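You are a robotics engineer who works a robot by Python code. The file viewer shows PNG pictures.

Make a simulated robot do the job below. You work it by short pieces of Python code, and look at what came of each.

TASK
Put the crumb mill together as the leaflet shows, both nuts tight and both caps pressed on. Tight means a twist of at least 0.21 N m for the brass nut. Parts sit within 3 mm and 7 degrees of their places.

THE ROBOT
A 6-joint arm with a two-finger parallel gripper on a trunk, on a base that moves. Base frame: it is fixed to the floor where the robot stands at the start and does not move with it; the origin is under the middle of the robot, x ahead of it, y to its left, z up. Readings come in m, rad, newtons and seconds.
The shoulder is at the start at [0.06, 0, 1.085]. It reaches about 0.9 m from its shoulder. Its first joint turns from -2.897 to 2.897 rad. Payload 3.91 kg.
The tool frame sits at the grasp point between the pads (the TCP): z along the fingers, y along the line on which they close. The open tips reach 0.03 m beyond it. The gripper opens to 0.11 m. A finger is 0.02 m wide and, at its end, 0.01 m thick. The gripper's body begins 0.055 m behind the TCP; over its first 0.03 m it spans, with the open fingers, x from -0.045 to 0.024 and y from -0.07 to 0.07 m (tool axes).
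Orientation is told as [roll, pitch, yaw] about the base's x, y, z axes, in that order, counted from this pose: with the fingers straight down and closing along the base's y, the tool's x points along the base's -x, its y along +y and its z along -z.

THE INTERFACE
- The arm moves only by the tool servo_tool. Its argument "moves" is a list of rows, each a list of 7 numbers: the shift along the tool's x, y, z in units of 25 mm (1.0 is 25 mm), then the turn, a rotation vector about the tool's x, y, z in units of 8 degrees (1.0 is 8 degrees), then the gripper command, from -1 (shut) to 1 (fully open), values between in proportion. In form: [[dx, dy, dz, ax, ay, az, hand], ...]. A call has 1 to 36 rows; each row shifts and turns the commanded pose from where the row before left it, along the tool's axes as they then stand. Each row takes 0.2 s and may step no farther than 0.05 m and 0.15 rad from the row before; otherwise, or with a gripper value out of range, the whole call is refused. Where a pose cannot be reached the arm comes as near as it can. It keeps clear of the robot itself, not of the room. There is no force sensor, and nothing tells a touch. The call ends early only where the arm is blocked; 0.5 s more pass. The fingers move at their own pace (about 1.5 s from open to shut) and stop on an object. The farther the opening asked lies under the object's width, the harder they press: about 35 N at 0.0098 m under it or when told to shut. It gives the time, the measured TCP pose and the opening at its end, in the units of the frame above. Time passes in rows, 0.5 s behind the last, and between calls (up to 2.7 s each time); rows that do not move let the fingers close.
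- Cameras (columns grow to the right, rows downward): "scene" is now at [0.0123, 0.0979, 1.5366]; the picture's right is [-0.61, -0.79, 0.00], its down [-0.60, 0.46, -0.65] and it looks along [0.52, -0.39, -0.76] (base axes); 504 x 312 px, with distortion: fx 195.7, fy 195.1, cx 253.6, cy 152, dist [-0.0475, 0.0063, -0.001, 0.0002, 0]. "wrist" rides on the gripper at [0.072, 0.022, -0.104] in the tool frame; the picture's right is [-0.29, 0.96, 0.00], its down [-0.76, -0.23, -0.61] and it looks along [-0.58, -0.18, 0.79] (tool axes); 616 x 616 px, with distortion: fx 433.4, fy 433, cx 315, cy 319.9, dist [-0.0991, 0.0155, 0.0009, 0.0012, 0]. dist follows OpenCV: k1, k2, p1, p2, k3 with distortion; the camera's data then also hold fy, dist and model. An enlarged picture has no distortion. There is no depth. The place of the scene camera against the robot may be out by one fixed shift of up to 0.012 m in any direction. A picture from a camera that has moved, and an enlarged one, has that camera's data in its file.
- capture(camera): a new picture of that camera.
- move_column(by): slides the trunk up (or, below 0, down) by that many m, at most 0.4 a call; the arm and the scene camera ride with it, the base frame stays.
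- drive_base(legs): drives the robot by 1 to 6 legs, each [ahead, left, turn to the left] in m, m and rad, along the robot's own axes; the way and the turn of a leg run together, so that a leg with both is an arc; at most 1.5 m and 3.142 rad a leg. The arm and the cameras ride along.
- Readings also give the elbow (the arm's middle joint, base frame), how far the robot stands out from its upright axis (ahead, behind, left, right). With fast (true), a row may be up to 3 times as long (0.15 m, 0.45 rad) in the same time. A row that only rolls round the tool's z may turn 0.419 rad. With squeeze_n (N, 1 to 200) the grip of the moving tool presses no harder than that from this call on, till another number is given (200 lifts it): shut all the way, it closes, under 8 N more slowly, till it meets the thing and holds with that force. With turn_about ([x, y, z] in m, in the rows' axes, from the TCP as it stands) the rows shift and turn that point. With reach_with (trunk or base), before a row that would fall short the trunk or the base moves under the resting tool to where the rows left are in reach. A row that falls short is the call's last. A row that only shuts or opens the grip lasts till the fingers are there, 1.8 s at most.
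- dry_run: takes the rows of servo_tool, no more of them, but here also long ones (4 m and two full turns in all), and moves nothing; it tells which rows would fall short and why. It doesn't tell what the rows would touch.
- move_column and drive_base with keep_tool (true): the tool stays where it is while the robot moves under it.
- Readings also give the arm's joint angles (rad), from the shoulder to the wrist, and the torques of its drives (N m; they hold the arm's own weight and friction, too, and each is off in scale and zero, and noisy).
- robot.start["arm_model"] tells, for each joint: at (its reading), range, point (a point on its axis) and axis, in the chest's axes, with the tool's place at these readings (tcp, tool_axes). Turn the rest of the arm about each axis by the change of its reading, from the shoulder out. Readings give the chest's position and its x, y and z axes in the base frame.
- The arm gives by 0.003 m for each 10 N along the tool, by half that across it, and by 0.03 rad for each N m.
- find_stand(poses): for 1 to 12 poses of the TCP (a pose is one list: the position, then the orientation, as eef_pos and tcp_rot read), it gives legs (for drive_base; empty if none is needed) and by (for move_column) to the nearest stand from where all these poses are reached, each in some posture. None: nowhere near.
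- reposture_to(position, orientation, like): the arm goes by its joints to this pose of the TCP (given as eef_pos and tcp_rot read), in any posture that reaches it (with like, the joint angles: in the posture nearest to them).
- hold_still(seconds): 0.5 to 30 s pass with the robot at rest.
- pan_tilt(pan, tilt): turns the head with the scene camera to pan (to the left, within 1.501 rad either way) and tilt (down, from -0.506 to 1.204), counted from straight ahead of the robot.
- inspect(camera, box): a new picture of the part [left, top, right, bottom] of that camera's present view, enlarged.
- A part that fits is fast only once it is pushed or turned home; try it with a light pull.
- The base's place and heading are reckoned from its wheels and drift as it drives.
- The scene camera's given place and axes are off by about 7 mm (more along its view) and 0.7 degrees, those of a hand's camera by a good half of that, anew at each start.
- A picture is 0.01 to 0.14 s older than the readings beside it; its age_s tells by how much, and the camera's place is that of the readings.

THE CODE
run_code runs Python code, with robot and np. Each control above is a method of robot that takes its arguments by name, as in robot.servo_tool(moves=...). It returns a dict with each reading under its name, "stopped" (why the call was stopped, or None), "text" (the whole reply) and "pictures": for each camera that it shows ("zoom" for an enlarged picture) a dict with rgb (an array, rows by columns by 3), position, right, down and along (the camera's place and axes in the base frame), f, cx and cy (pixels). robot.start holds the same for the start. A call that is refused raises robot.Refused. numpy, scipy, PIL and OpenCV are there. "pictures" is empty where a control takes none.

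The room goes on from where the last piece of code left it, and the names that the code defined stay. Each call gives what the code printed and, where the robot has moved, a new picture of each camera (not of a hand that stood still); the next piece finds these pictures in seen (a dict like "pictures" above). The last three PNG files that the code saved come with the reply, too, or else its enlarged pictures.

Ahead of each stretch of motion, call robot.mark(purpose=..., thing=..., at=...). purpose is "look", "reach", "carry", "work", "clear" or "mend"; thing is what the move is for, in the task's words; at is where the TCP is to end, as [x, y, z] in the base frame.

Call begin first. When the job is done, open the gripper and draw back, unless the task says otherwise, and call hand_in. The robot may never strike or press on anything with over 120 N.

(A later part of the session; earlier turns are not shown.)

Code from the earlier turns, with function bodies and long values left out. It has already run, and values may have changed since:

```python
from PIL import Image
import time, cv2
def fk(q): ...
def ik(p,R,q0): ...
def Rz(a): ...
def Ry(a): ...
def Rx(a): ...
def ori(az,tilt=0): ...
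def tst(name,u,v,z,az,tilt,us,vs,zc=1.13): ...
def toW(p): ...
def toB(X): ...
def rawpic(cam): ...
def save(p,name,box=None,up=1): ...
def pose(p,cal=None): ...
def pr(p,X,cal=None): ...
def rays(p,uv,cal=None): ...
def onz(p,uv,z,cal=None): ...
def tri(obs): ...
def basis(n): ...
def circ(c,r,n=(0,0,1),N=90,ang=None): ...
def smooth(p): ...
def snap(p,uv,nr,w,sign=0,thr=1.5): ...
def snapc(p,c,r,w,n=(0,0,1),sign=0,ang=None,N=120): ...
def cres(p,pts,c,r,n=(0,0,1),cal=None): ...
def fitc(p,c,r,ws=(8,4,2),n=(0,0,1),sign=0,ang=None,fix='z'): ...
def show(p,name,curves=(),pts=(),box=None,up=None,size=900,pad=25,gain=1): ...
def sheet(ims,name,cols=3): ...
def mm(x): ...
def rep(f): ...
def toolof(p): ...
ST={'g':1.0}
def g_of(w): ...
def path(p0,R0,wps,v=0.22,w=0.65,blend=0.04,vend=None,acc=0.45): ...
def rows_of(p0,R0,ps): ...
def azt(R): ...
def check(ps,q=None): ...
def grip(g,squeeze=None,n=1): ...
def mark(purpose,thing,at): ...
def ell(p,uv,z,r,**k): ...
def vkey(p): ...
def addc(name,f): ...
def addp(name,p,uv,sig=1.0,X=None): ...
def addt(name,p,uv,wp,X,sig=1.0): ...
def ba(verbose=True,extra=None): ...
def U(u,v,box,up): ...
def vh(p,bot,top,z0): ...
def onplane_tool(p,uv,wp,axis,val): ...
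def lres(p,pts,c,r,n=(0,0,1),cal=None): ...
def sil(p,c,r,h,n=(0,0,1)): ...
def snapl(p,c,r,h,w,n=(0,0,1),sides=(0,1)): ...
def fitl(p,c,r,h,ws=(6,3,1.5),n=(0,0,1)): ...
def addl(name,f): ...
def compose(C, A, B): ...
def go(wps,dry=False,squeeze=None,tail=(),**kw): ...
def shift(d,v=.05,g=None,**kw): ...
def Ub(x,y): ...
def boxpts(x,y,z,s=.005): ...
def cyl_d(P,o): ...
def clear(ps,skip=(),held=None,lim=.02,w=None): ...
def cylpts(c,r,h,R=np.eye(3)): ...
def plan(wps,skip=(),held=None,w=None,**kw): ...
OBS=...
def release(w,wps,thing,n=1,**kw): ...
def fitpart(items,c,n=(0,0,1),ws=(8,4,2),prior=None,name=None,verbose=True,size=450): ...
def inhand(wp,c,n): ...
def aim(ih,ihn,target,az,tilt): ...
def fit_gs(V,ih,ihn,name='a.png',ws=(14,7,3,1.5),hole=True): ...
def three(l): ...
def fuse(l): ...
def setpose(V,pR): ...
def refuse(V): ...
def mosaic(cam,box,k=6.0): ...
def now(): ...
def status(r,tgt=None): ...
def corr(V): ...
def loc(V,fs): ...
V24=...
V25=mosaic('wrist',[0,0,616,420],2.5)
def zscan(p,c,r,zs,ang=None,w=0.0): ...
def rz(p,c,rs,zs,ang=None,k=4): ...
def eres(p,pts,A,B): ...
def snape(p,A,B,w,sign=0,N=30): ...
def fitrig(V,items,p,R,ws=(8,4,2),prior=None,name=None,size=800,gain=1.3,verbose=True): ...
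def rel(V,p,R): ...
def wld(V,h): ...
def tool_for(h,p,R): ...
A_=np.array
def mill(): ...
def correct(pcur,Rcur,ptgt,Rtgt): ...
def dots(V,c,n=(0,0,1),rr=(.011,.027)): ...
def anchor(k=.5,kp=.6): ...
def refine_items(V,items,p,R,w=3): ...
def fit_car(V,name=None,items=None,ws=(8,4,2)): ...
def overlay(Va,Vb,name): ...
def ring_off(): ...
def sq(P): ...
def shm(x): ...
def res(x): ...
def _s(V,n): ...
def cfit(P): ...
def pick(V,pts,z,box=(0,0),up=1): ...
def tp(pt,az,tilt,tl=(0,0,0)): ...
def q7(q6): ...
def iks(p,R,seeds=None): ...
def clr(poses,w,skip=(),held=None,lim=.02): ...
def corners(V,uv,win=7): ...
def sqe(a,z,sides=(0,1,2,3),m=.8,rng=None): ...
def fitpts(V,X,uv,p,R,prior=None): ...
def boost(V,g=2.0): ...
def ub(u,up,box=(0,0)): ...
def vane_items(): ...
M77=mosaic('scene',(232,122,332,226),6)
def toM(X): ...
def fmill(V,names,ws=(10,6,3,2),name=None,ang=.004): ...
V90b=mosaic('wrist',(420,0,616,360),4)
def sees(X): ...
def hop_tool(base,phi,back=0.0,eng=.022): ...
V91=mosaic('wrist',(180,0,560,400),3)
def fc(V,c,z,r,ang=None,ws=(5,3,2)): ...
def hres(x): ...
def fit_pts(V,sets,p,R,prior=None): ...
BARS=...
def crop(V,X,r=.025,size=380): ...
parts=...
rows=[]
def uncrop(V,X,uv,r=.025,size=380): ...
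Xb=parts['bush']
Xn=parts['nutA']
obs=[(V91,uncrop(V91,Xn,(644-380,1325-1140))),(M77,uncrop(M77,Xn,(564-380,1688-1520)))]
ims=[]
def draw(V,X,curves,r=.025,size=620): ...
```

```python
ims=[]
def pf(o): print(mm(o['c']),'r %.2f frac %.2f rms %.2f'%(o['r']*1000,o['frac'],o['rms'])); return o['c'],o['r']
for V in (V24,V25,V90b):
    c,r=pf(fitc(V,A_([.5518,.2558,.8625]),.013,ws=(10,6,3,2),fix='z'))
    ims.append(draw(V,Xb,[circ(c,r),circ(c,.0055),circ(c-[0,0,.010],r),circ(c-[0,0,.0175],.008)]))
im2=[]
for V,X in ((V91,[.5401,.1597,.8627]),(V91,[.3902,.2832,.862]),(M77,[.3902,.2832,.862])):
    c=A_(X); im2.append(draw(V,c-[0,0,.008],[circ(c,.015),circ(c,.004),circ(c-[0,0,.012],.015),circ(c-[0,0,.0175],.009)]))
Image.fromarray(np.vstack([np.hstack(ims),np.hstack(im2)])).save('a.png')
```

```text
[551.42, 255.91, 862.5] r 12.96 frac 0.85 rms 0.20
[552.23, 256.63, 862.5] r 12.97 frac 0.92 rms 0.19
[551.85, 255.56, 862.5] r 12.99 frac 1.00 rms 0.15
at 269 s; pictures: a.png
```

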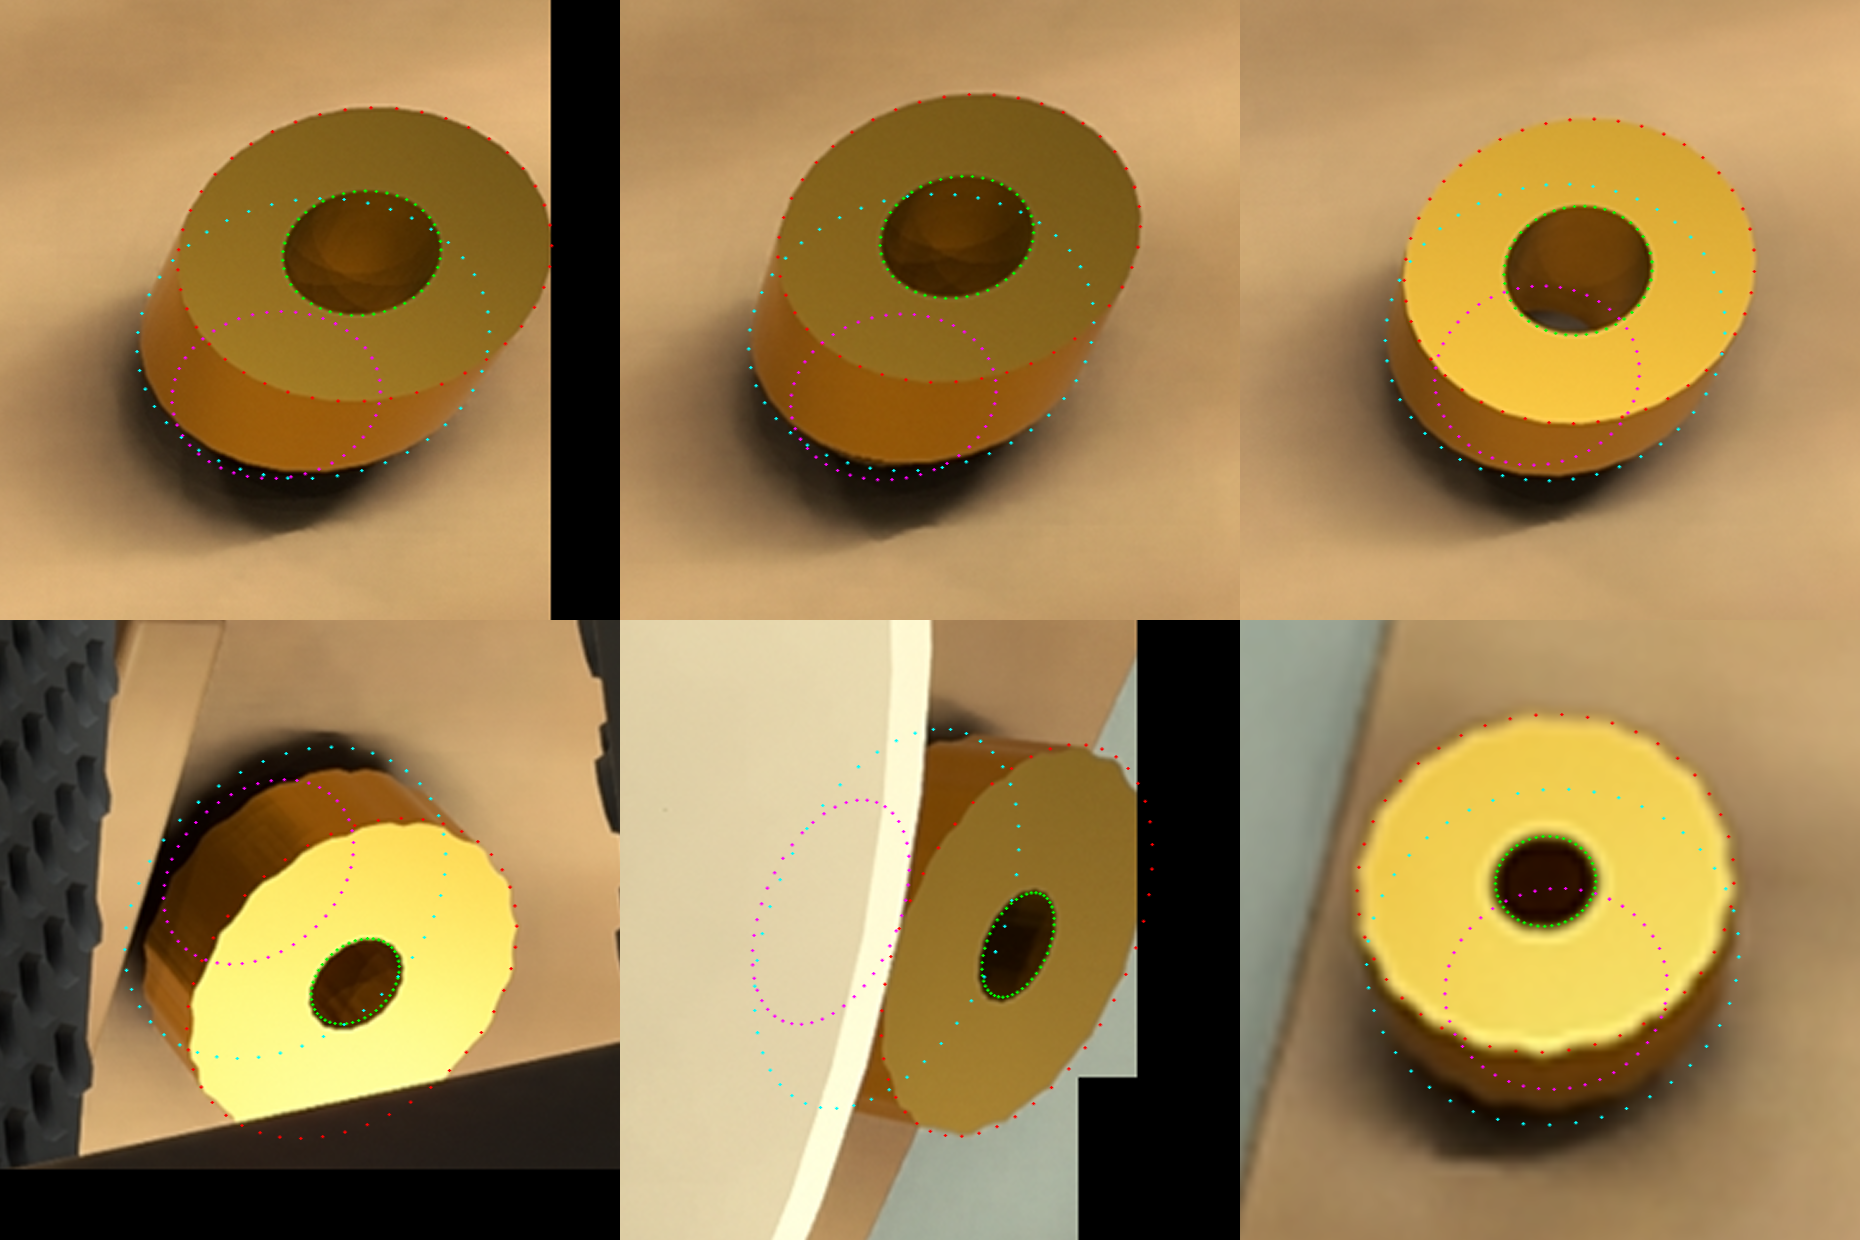

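```python
OBS['bush']=(.5518,.2559,.013,0,.8627); OBS['nutA']=(.3902,.2832,.015,0,.8625); OBS['nutB']=(.5401,.1597,.015,0,.8627)
OBS['blue']=(.484,.241,.009,0,.861); OBS['black']=(.601,.2355,.009,0,.863)
for i,y in enumerate(np.arange(-.09,.091,.015)): OBS['bar%d'%i]=(.4748,.4549+y,.015,1.018,1.0268)
C=ST['C']; Rb=ori(270.5)
wps=[(C[0]+[0,0,.066],C[1],None),(A_([.5518,.2559,1.10]),Rb,None),(A_([.5518,.2559,.902]),Rb,None)]
wps=[(C[0]+[0,0,.068],C[1],None),(A_([.525,.34,1.118]),Rb,None),(A_([.5518,.2559,.98]),Rb,None),(A_([.5518,.2559,.902]),Rb,None)]
plan(wps,w=.042,blend=.03)
for z in (1.066,1.09): print(z,iks(A_([.474,.535,z]),ori(270)),check([(A_([.474,.535,z]),ori(270),0)])[-1])
print(robot.start['arm_model'])
```

```text
13 rows
[[-0.87  1.04  0.52 -0.    1.58 -0.72  0.    0.02]
 [-0.87  1.03  0.45 -0.    1.66 -0.72  0.    0.08]
 [-0.84  1.    0.43 -0.    1.71 -0.74  0.    0.05]
 [-0.79  0.92  0.57 -0.    1.65 -0.79  0.    0.15]
 [-0.72  0.85  0.69 -0.    1.59 -0.86  0.    0.12]
 [-0.65  0.8   0.79  0.    1.55 -0.93  0.    0.09]
 [-0.6   0.79  0.89  0.    1.46 -0.98  0.    0.1 ]
 [-0.56  0.8   0.99  0.    1.36 -1.02  0.    0.1 ]
 [-0.52  0.82  1.06  0.    1.26 -1.06  0.    0.1 ]
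 [-0.49  0.86  1.12  0.    1.17 -1.09  0.    0.09]
 [-0.48  0.91  1.15  0.    1.08 -1.1   0.    0.09]
 [-0.48  0.96  1.16  0.    1.02 -1.1   0.    0.06]
 [-0.48  0.98  1.16  0.    1.   -1.1   0.    0.02]] max err/step 0.0 0.15
every row is in reach
clearance mm: {'bar8/finger': (8.2, 0.0), 'bar9/finger': (8.6, 0.0), 'bar7/finger': (8.7, 0.0), 'bush/finger': (12.3, 0.97), 'bar6/finger': (14.6, 0.0), 'bar10/finger': (15.0, 0.0), 'black/finger': (15.0, 0.97), 'shaft/finger': (15.3, 0.19)}
1.066 [array([-0.91,  1.28,  0.03,  0.  ,  1.82, -0.66])] [-0.91338883  1.28310179  0.03491252  0.00074294  1.82088751 -0.65741116  0.26770548  0.49908748]
1.09 [] [-0.91336391  1.24889033  0.03491     0.00075083  1.83817372 -0.65741059  5.09683974  0.49909   ]
{'at': [0.71401, 0.21817, 0.0, 1.73346, 0.0, 1.18997, -0.71401], 'range': [[-2.86234, 2.86234], [-1.46608, 2.05949], [0.0, 0.0], [0.03491, 2.6529], [-2.86234, 2.86234], [-2.00713, 2.00713], [-3.00197, 3.00197]], 'point': [[0.0598, 0.0, -0.1655], [0.0598, 0.0, 0.0002], [0.0776, -0.0155, 0.1068], [0.0971, -0.0324, 0.362], [0.1641, -0.0905, 0.2942], [0.3245, -0.2294, 0.2094], [0.3245, -0.2294, 0.1394]], 'axis': [[0.0002, 0.0, -1.0], [0.6549, 0.7557, 0.0001], [0.0, 0.0, 0.0], [0.6549, 0.7557, 0.0001], [0.7017, -0.608, -0.3715], [0.6549, 0.7557, 0.0001], [0.0002, -0.0001, -1.0]], 'slides': [False, False, False, False, False, False, False], 'tcp': [0.3245, -0.2294, 0.0044], 'tool_axes': [[-1.0, 0.0, -0.0002], [0.0, 1.0, -0.0001], [0.0002, -0.0001, -1.0]]}
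at 269 s; pictures: scene, wrist
```

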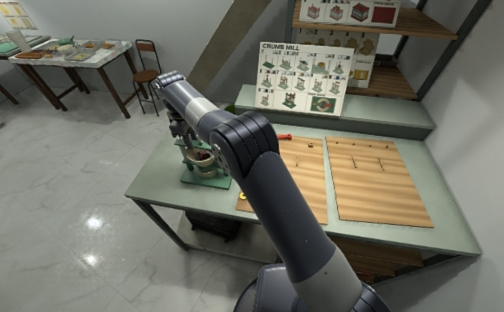

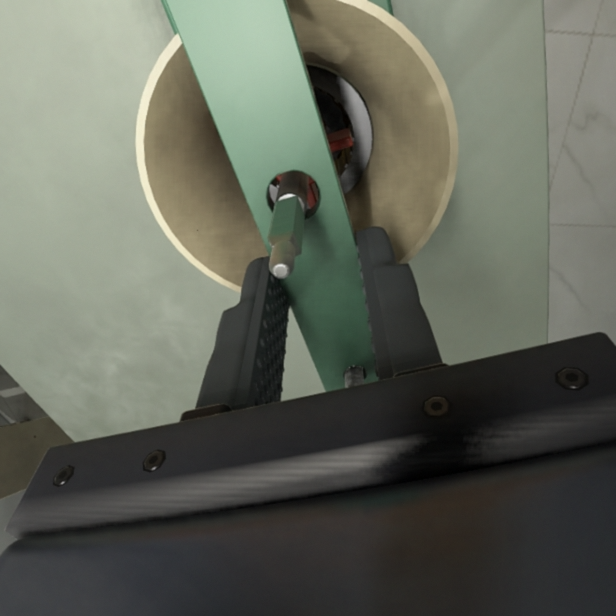

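```python
release(.042,wps[:1]+[wps[1]],'top bar',blend=.03) if False else None
# one flowing move: open, rise, cross over, come down over the bushing
p0,R0=ST['C']; g=g_of(.042); ST['g']=g
ps=path(p0,R0,wps,blend=.03)
mark('clear','top bar',wps[0][0])
import copy
print(len(ps))
release(.042,[wps[0]],'top bar')
mark('reach','brass bushing',A_([.5518,.2559,.885]))
go(wps[1:],blend=.04)
V106=mosaic('wrist',[200,100,440,380],4); save(V106,'a.png')
c,r=pf(fitc(V106,A_([.5518,.2559,.8625]),.013,ws=(20,10,6,3,2),fix='r'))
c,r=pf(fitc(V106,A_([c[0],c[1],.8625]),.013,ws=(20,10,6,3,2),fix='z'))
```

```text
13
t=270.8 stop=None tcp=[473.51, 483.33, 1119.27] az/tilt/roll=[270.58, 0.37, -0.11] open=42.3 meas-cmd=[-0.23, -1.07, -1.48] [-0.11, -0.11, -0.02]
   q [-0.866, 1.038, 0.354, -0.005, 1.751, -0.716] tau [0.88, -22.15, -9.83, -0.03, 0.15, -0.06] chest z 1.0849
t=273.5 stop=None tcp=[551.42, 254.94, 900.96] az/tilt/roll=[270.53, 0.41, -0.02] open=42.3 meas-cmd=[-0.38, -0.96, -1.04] [-0.41, -0.03, 0.03]
   q [-0.482, 0.979, 1.161, -0.007, 1.004, -1.094] tau [0.81, -20.93, -7.66, -0.06, -0.03, -0.02] chest z 1.0849
[550.98, 256.18, 861.99] r 13.00 frac 0.97 rms 0.30
[550.91, 255.9, 862.5] r 12.95 frac 0.97 rms 0.30
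at 274 s; pictures: scene, wrist, a.png
```

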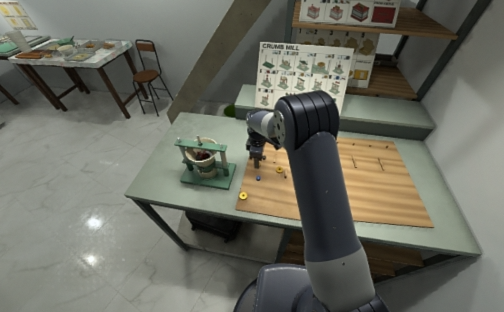

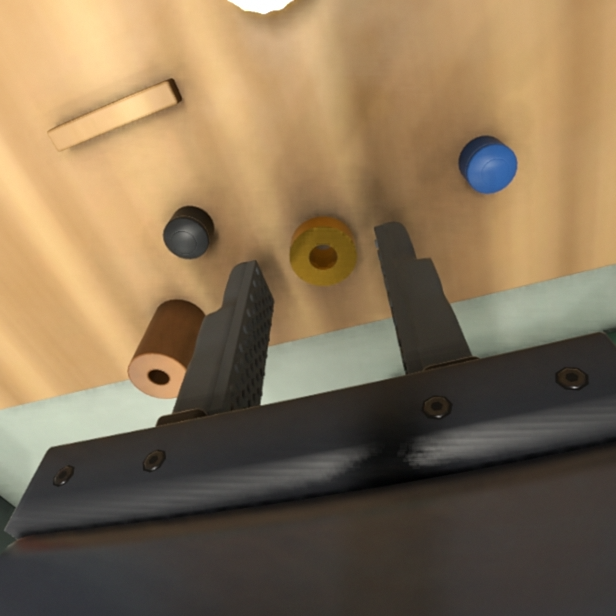

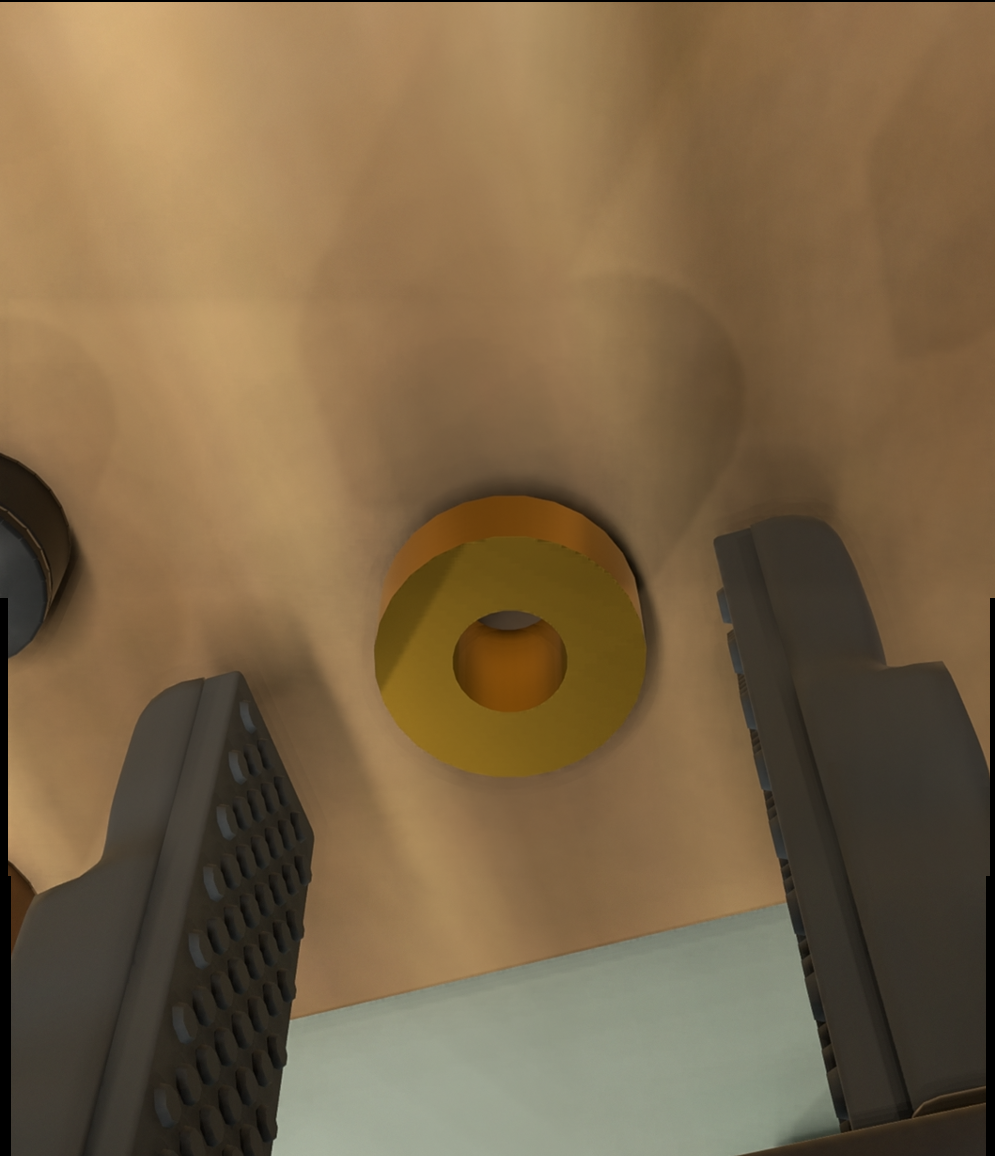

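```python
V106f=mosaic('wrist',[100,0,540,420],4)
M106=mosaic('scene',[170,125,245,195],6); save(M106,'a.png',up=3)
cb=A_([.55095,.2560,.8622])
print('rel',mm(rel(V106,cb,np.eye(3))[0]))
print(BARS)
pb,Rb_=fitrig(M106,[('c',A_([0,0,-.0006]),.00845,0,None),('e',A_([-.09,.015,-.0006]),A_([.09,.015,-.0006]),0),('e',A_([-.09,.015,-.0074]),A_([.09,.015,-.0074]),0),('e',A_([-.09,-.015,-.0006]),A_([.09,-.015,-.0006]),0),('e',A_([.096,-.013,-.0006]),A_([.096,.013,-.0006]),0),('e',A_([-.096,-.013,-.0006]),A_([-.096,.013,-.0006]),0)],A_([.4748,.4549,1.0264]),Rz(90.55),ws=(5,3,2),prior=[.002]*3+[.01]*3,name='b.png',size=1200)[:2]
```

```text
rel [-1.34, 0.47, 38.75]
[('c', array([ 0.08  ,  0.    , -0.0006]), 0.0048, 0, None), ('c', array([ 0.    ,  0.    , -0.0006]), 0.00845, 0, array([-70.        , -64.87179487, -59.74358974, -54.61538462, -49.48717949, -44.35897436, -39.23076923, -34.1025641 , -28.97435897, -23.84615385, -18.71794872, -13.58974359,  -8.46153846,
        -3.33333333,   1.79487179,   6.92307692,  12.05128205,  17.17948718,  22.30769231,  27.43589744,  32.56410256,  37.69230769,  42.82051282,  47.94871795,  53.07692308,  58.20512821,
        63.33333333,  68.46153846,  73.58974359,  78.71794872,  83.84615385,  88.97435897,  94.1025641 ,  99.23076923, 104.35897436, 109.48717949, 114.61538462, 119.74358974, 124.87179487,
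       130.        ])), ('e', array([ 0.096 , -0.013 , -0.0006]), array([ 0.096 ,  0.013 , -0.0006]), 0), ('e', array([ 0.05  ,  0.015 , -0.0074]), array([ 0.094 ,  0.015 , -0.0074]), 0), ('e', array([-0.012 ,  0.015 , -0.0074]), array([ 0.015 ,  0.015 , -0.0074]), 0), ('e', array([ 0.068 , -0.015 , -0.0006]), array([ 0.094 , -0.015 , -0.0006]), 0), ('e', array([ 0.    , -0.015 , -0.0006]), array([ 0.02  , -0.015 , -0.0006]), 0)]
rig [474.47, 454.61, 1026.5] yaw 90.57 lean [0.14 0.02] [(59, 1.0, -0.1), (30, 1.0, -0.2), (30, 0.97, 0.4), (30, 0.83, 0.0), (30, 0.97, -0.0), (28, 0.89, -0.0)]
at 274 s; pictures: a.png, b.png
```

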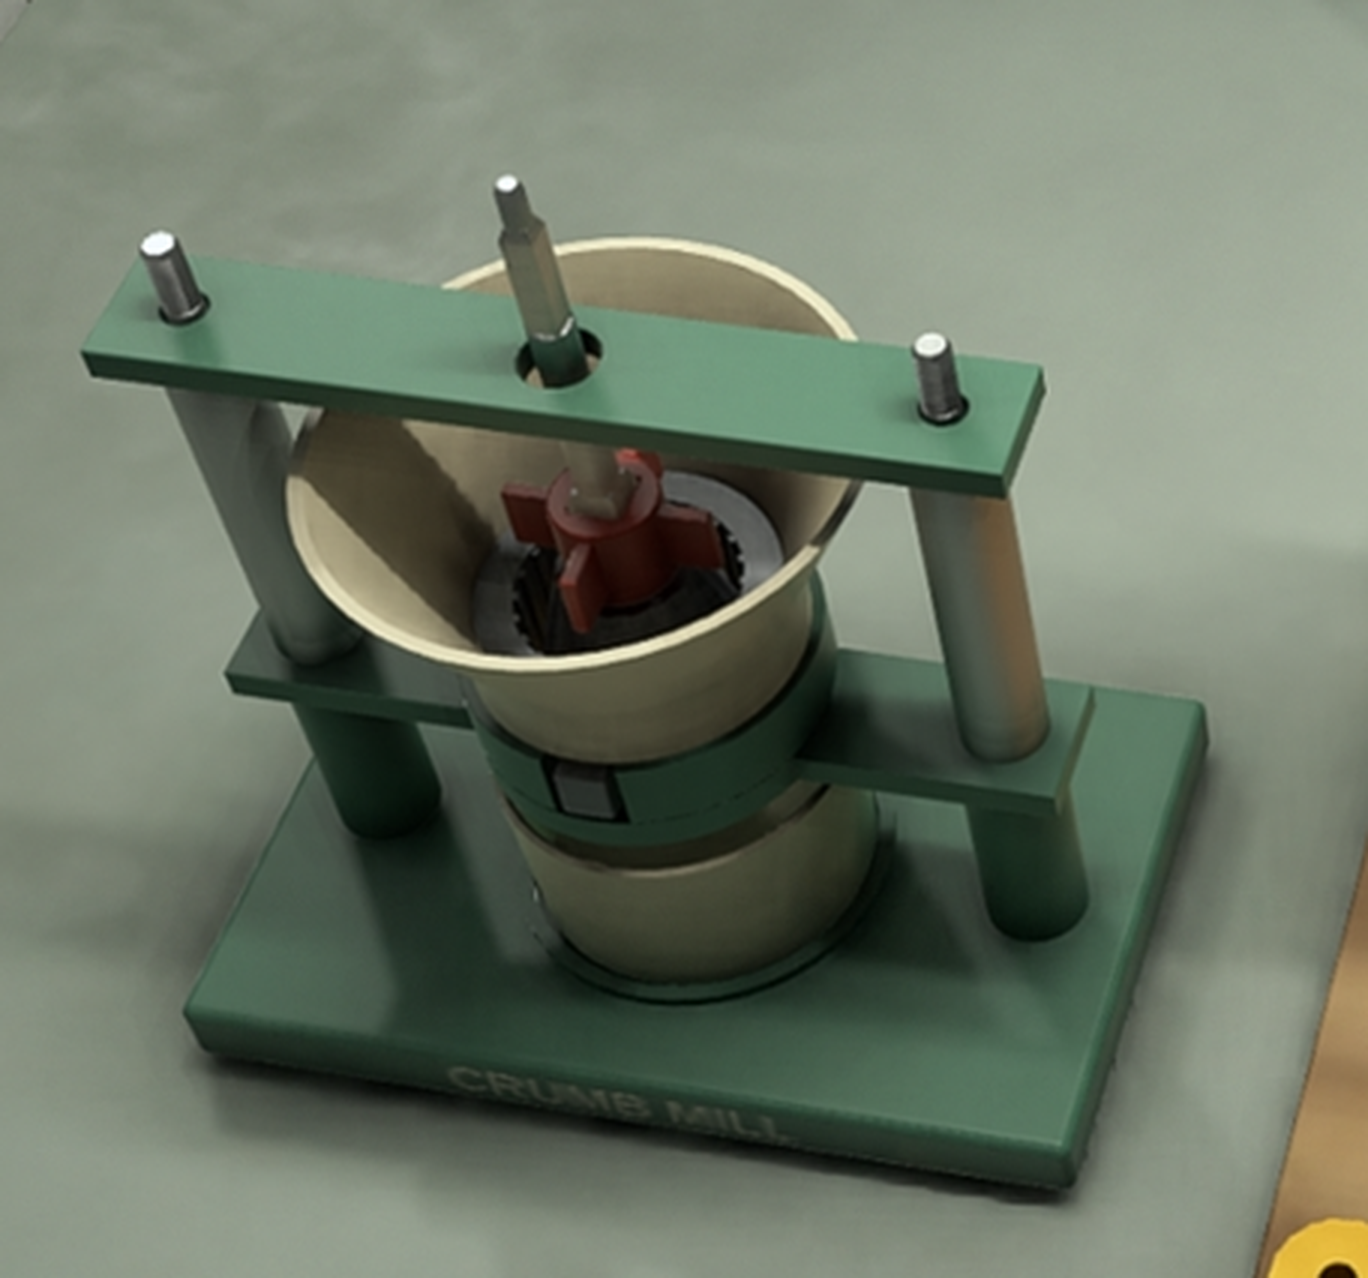

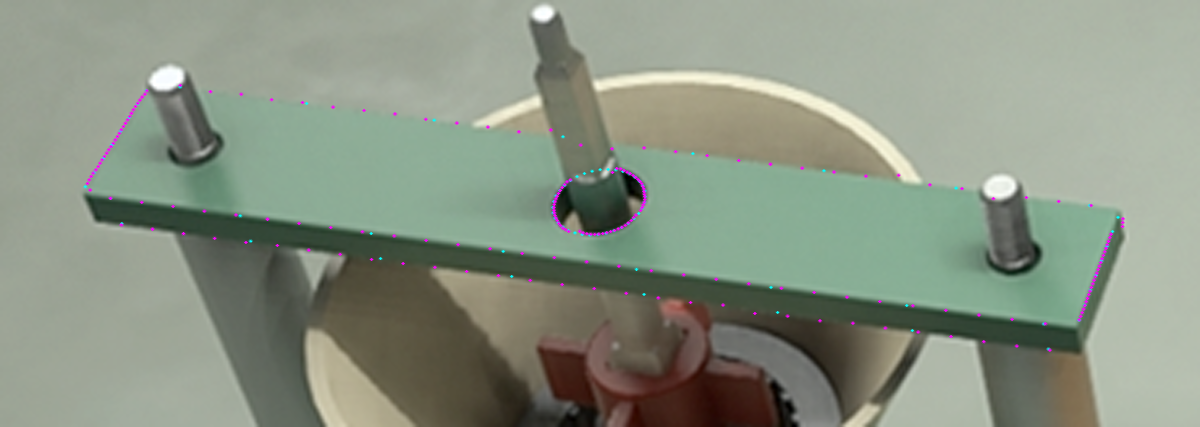

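```python
def toolmove(V,c,want):
    "world shift that brings the seen point c to the place want in the tool"
    p,R=toolof(V); return (c-p)-R@A_(want)
d=toolmove(V106,cb,[0,-.0003,.022]); print(mm(d))
C=ST['C']; go([(C[0]+[d[0],d[1],d[2]*.5],C[1],g_of(.036),.05),(C[0]+d,C[1],g_of(.034),.04)],blend=.003,tail=[g_of(.021)])
V107=mosaic('wrist',[230,170,420,360],4)
BUSH=[('c',A_([0,0,0.]),.0129,0,None),('c',A_([0,0,0.]),.0055,0,None),('c',A_([0,0,-.009]),.0129,0,np.linspace(215,325,30))]
p,R=fitrig(V107,BUSH,cb,np.eye(3),ws=(12,6,3,2),name='a.png')[:2]; print('rel',mm(rel(V107,p,R)[0]))
```

```text
[-0.77, 1.21, -16.76]
t=275.1 stop=None tcp=[551.49, 256.29, 884.4] az/tilt/roll=[270.55, -0.01, -0.16] open=25.2 meas-cmd=[0.46, -0.83, -0.85] [0.01, -0.16, 0.05]
   q [-0.482, 1.007, 1.164, 0.0, 0.967, -1.098] tau [1.13, -21.2, -7.53, 0.01, 0.03, -0.02] chest z 1.0849
rig [551.73, 255.59, 863.52] yaw 0.00 lean [-0.1  0.1] [(61, 0.97, 0.2), (71, 0.99, -0.4), (30, 1.0, 0.1)]
rel [0.7, -0.17, 20.87]
at 275 s; pictures: scene, wrist, a.png
```

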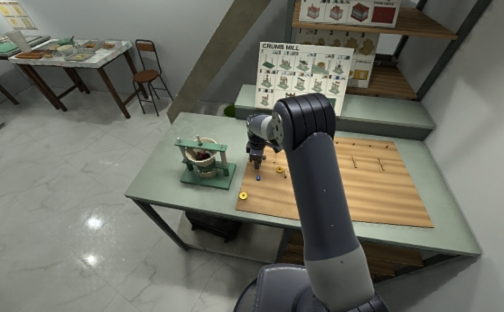

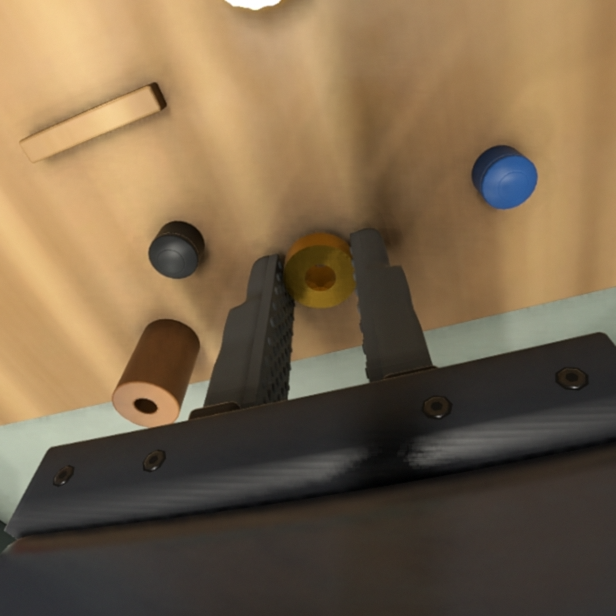

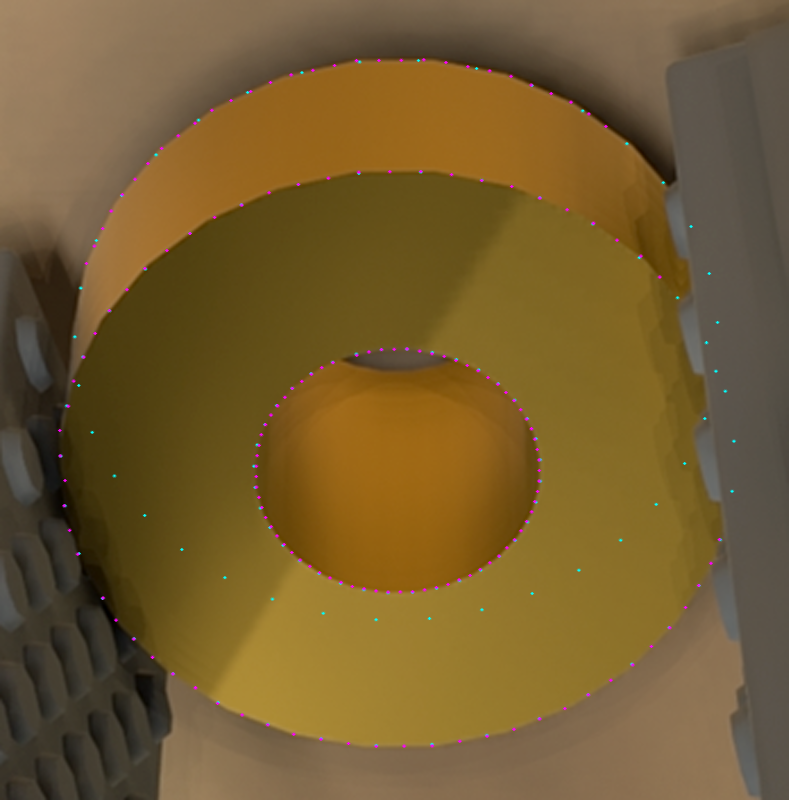

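```python
V107f=mosaic('wrist',[90,120,560,440],4)
BUSH=[('c',A_([0,0,0.]),.01293,0,None),('c',A_([0,0,0.]),.00547,0,None),('c',A_([0,0,-.009]),.01293,0,np.linspace(215,325,30))]
p,R=fitrig(V107,BUSH,p,np.eye(3),ws=(4,2))[:2]; H=rel(V107,p,R); print(mm(H[0]))
del OBS['bush']
anchor(kp=.5)
Pt,Rt=tool_for(H,A_([.4749,.4547,1.0733+.017+.005]),np.eye(3)); print(mm(Pt),azt(Rt))
C=ST['C']
wps=[(C[0]+[0,0,.08],C[1],None),(A_([.535,.33,1.128]),Rt,None),(Pt+[0,0,.012],Rt,None),(Pt,Rt,None,.05)]
held=cylpts.__code__.co_varnames[:cylpts.__code__.co_argcount]; print(held)
plan(wps,w=.026,blend=.04)
```

```text
rig [551.75, 255.7, 863.34] yaw 0.00 lean [-0.11  0.05] [(62, 0.95, 0.0), (72, 0.99, -0.1), (30, 1.0, 0.0)]
[0.59, -0.2, 21.06]
[474.68, 455.27, 1116.36] (np.float64(270.55), np.float64(-0.06), np.float64(-0.05))
('c', 'r', 'h', 'R')
13 rows
[[-0.48  0.99  1.17  0.    0.99 -1.1   0.    0.02]
 [-0.48  0.94  1.16  0.    1.04 -1.1   0.    0.05]
 [-0.49  0.89  1.14  0.    1.12 -1.09  0.    0.08]
 [-0.51  0.84  1.09  0.    1.21 -1.07  0.    0.09]
 [-0.54  0.81  1.02  0.    1.31 -1.04  0.    0.1 ]
 [-0.57  0.8   0.93  0.    1.41 -1.01  0.    0.1 ]
 [-0.6   0.79  0.83  0.    1.52 -0.98  0.    0.1 ]
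 [-0.65  0.81  0.75  0.    1.58 -0.93  0.    0.08]
 [-0.72  0.84  0.68  0.    1.61 -0.86  0.    0.07]
 [-0.78  0.89  0.6   0.    1.65 -0.8   0.    0.08]
 [-0.82  0.93  0.54  0.    1.68 -0.76  0.    0.07]
 [-0.83  0.94  0.53  0.    1.67 -0.75  0.    0.01]
 [-0.83  0.94  0.55  0.    1.65 -0.75  0.    0.02]] max err/step 0.0 0.1
every row is in reach
clearance mm: {'shaft/finger': (14.2, 0.97)}
at 275 s; pictures: scene, wrist, 1394_zoom.png, 1395_zoom.png, 1396_zoom.png
```

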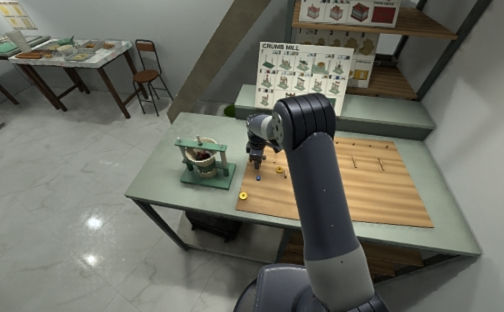

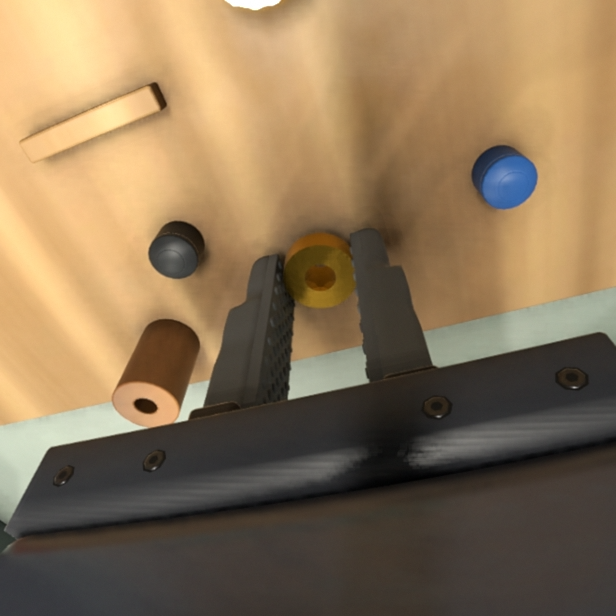

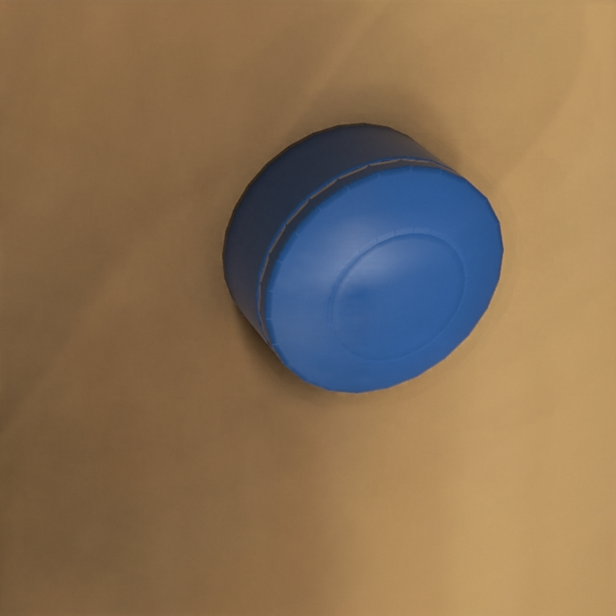

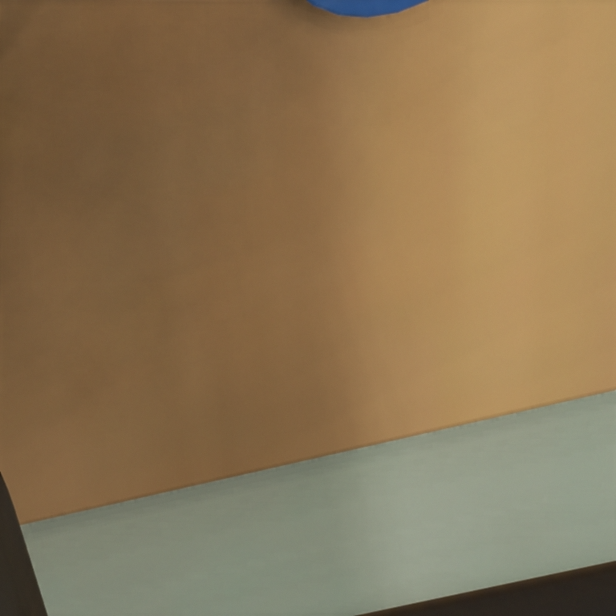

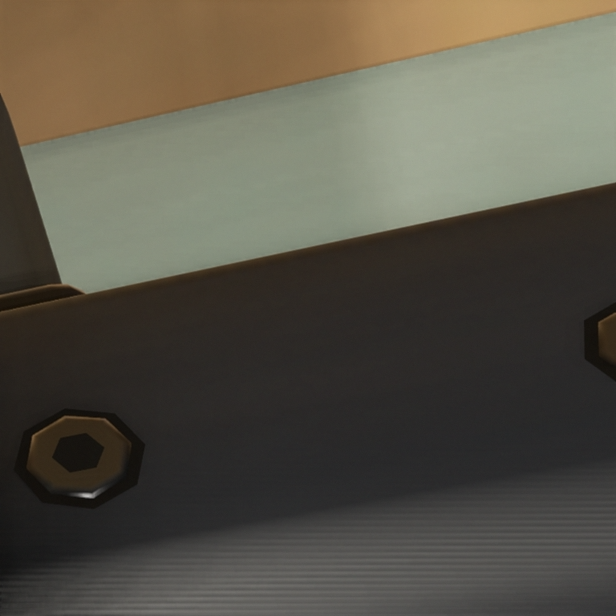

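```python
mark('carry','brass bushing',A_([.4748,.455,1.0565]))
go(wps,blend=.04)
V108=mosaic('wrist',[170,0,470,400],4); save(V108,'a.png')
p,R=fitrig(V108,BUSH,*wld(V108,H),ws=(6,4,2))[:2]; print('rel',mm(rel(V108,p,R)[0]))
M108=mosaic('scene',[170,105,245,175],6); save(M108,'b.png',up=3)
```

```text
t=278.2 stop=None tcp=[474.8, 456.02, 1115.67] az/tilt/roll=[270.52, 0.02, -0.12] open=25.2 meas-cmd=[0.12, 0.75, -0.69] [-0.08, -0.07, -0.03]
   q [-0.834, 0.941, 0.546, 0.0, 1.651, -0.745] tau [1.16, -22.22, -9.61, -0.03, 0.02, -0.04] chest z 1.0849
rig [475.07, 455.53, 1094.47] yaw -0.03 lean [-0.01 -0.03] [(62, 0.97, 0.0), (72, 1.0, -0.0), (30, 1.0, -0.0)]
rel [0.49, -0.22, 21.2]
at 278 s; pictures: scene, wrist, a.png, b.png
```

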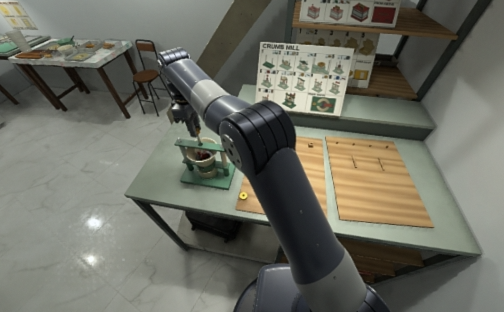

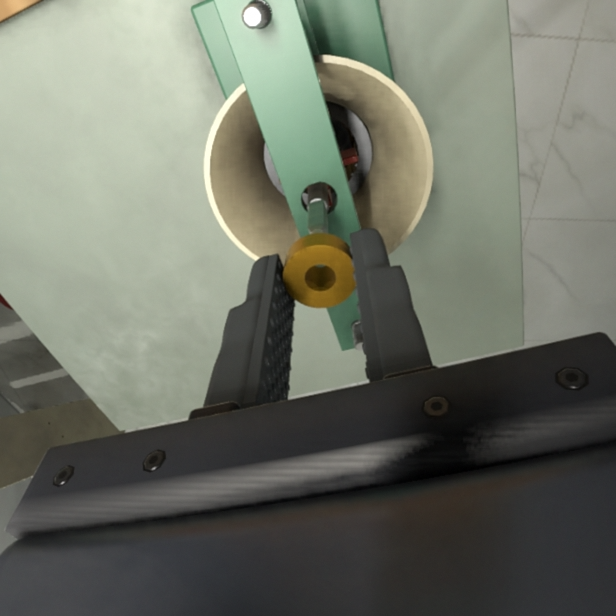

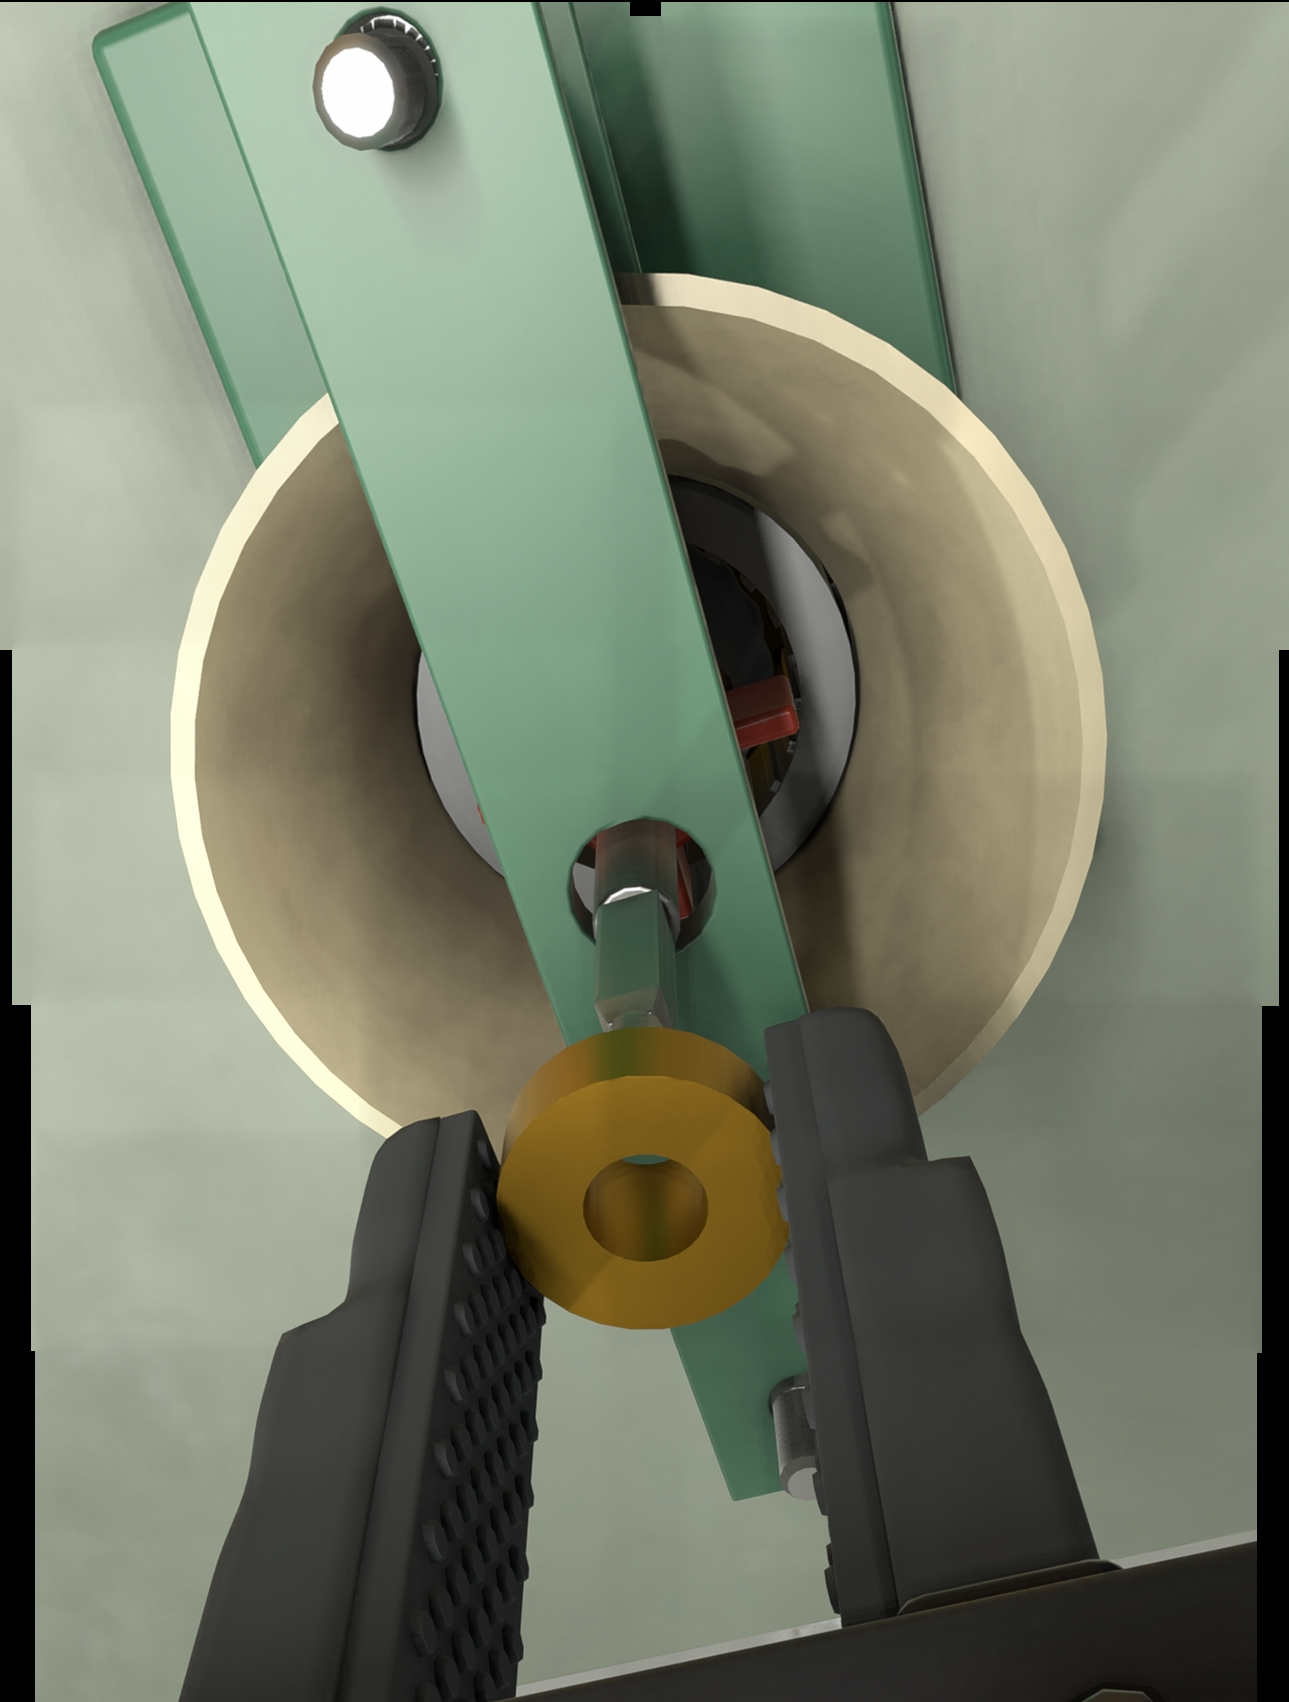

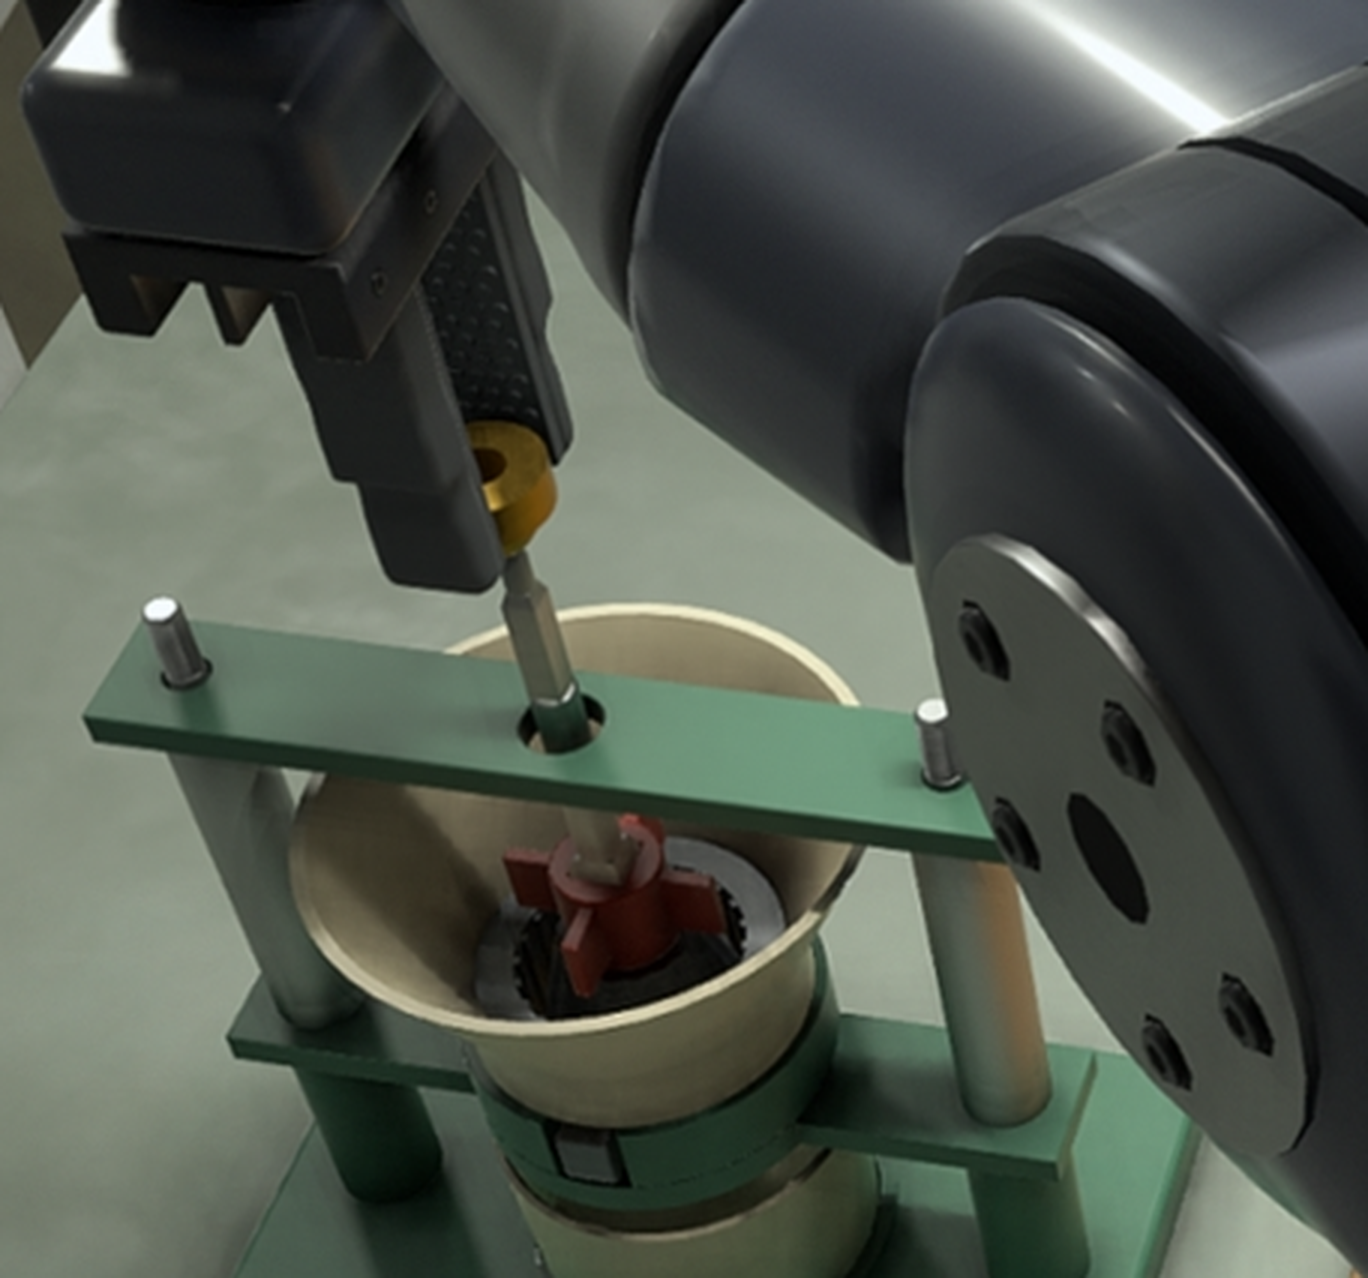

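```python
pbu,Rbu=p,R
BAR2=[('c',A_([0,0,-.0003]),.00845,0,None),('e',A_([-.075,-.015,-.0006]),A_([.015,-.015,-.0006]),0),('e',A_([-.075,.015,-.0074]),A_([.015,.015,-.0074]),0),('c',A_([-.08,0,-.0003]),.0048,0,np.linspace(120,200,15)),('e',A_([.06,-.015,-.0006]),A_([.09,-.015,-.0006]),0),('e',A_([.096,-.013,-.0006]),A_([.096,-.003,-.0006]),0)]
pb,Rb_=fitrig(V108,BAR2,A_([.4745,.4546,1.0264]),Rz(90.57),ws=(10,6,3,2),prior=[.002,.002,.001]+[.005]*3,name='a.png',size=1400)[:2]
pf(fitc(V108,A_([.4751,.4547,.9997]),.0602,ws=(12,6,3),fix='r'))
pf(fitc(V108,A_([.4751,.4547,.9997]),.0602,ws=(12,6,3),fix='z'))
pf(fitc(V108,A_([.47557,.37485,1.0434]),.003,ws=(12,6,3),fix='z'))
s0=A_([.4752,.4548,1.0355])
show(V108,'b.png',[circ(s0,.005),circ(s0-[0,0,.009],.005),[s0+[a*.0035,b*.0035,z] for z in (0,.0225) for a,b in((1,1),(1,-1),(-1,-1),(-1,1),(1,1))],circ(s0+[0,0,.0245],.003)],size=1000)
```

```text
rig [474.77, 453.95, 1026.78] yaw 90.67 lean [ 0.06 -0.06] [(37, 0.76, 0.2), (27, 1.0, -0.0), (25, 1.0, 0.0), (10, 0.8, -0.2), (28, 1.0, -0.0), (18, 1.0, -0.0)]
[475.62, 454.75, 999.61] r 60.20 frac 0.69 rms 0.35
[475.61, 454.72, 999.7] r 60.18 frac 0.69 rms 0.35
[476.24, 374.5, 1043.4] r 3.00 frac 1.00 rms 0.22
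at 278 s; pictures: a.png, b.png
```

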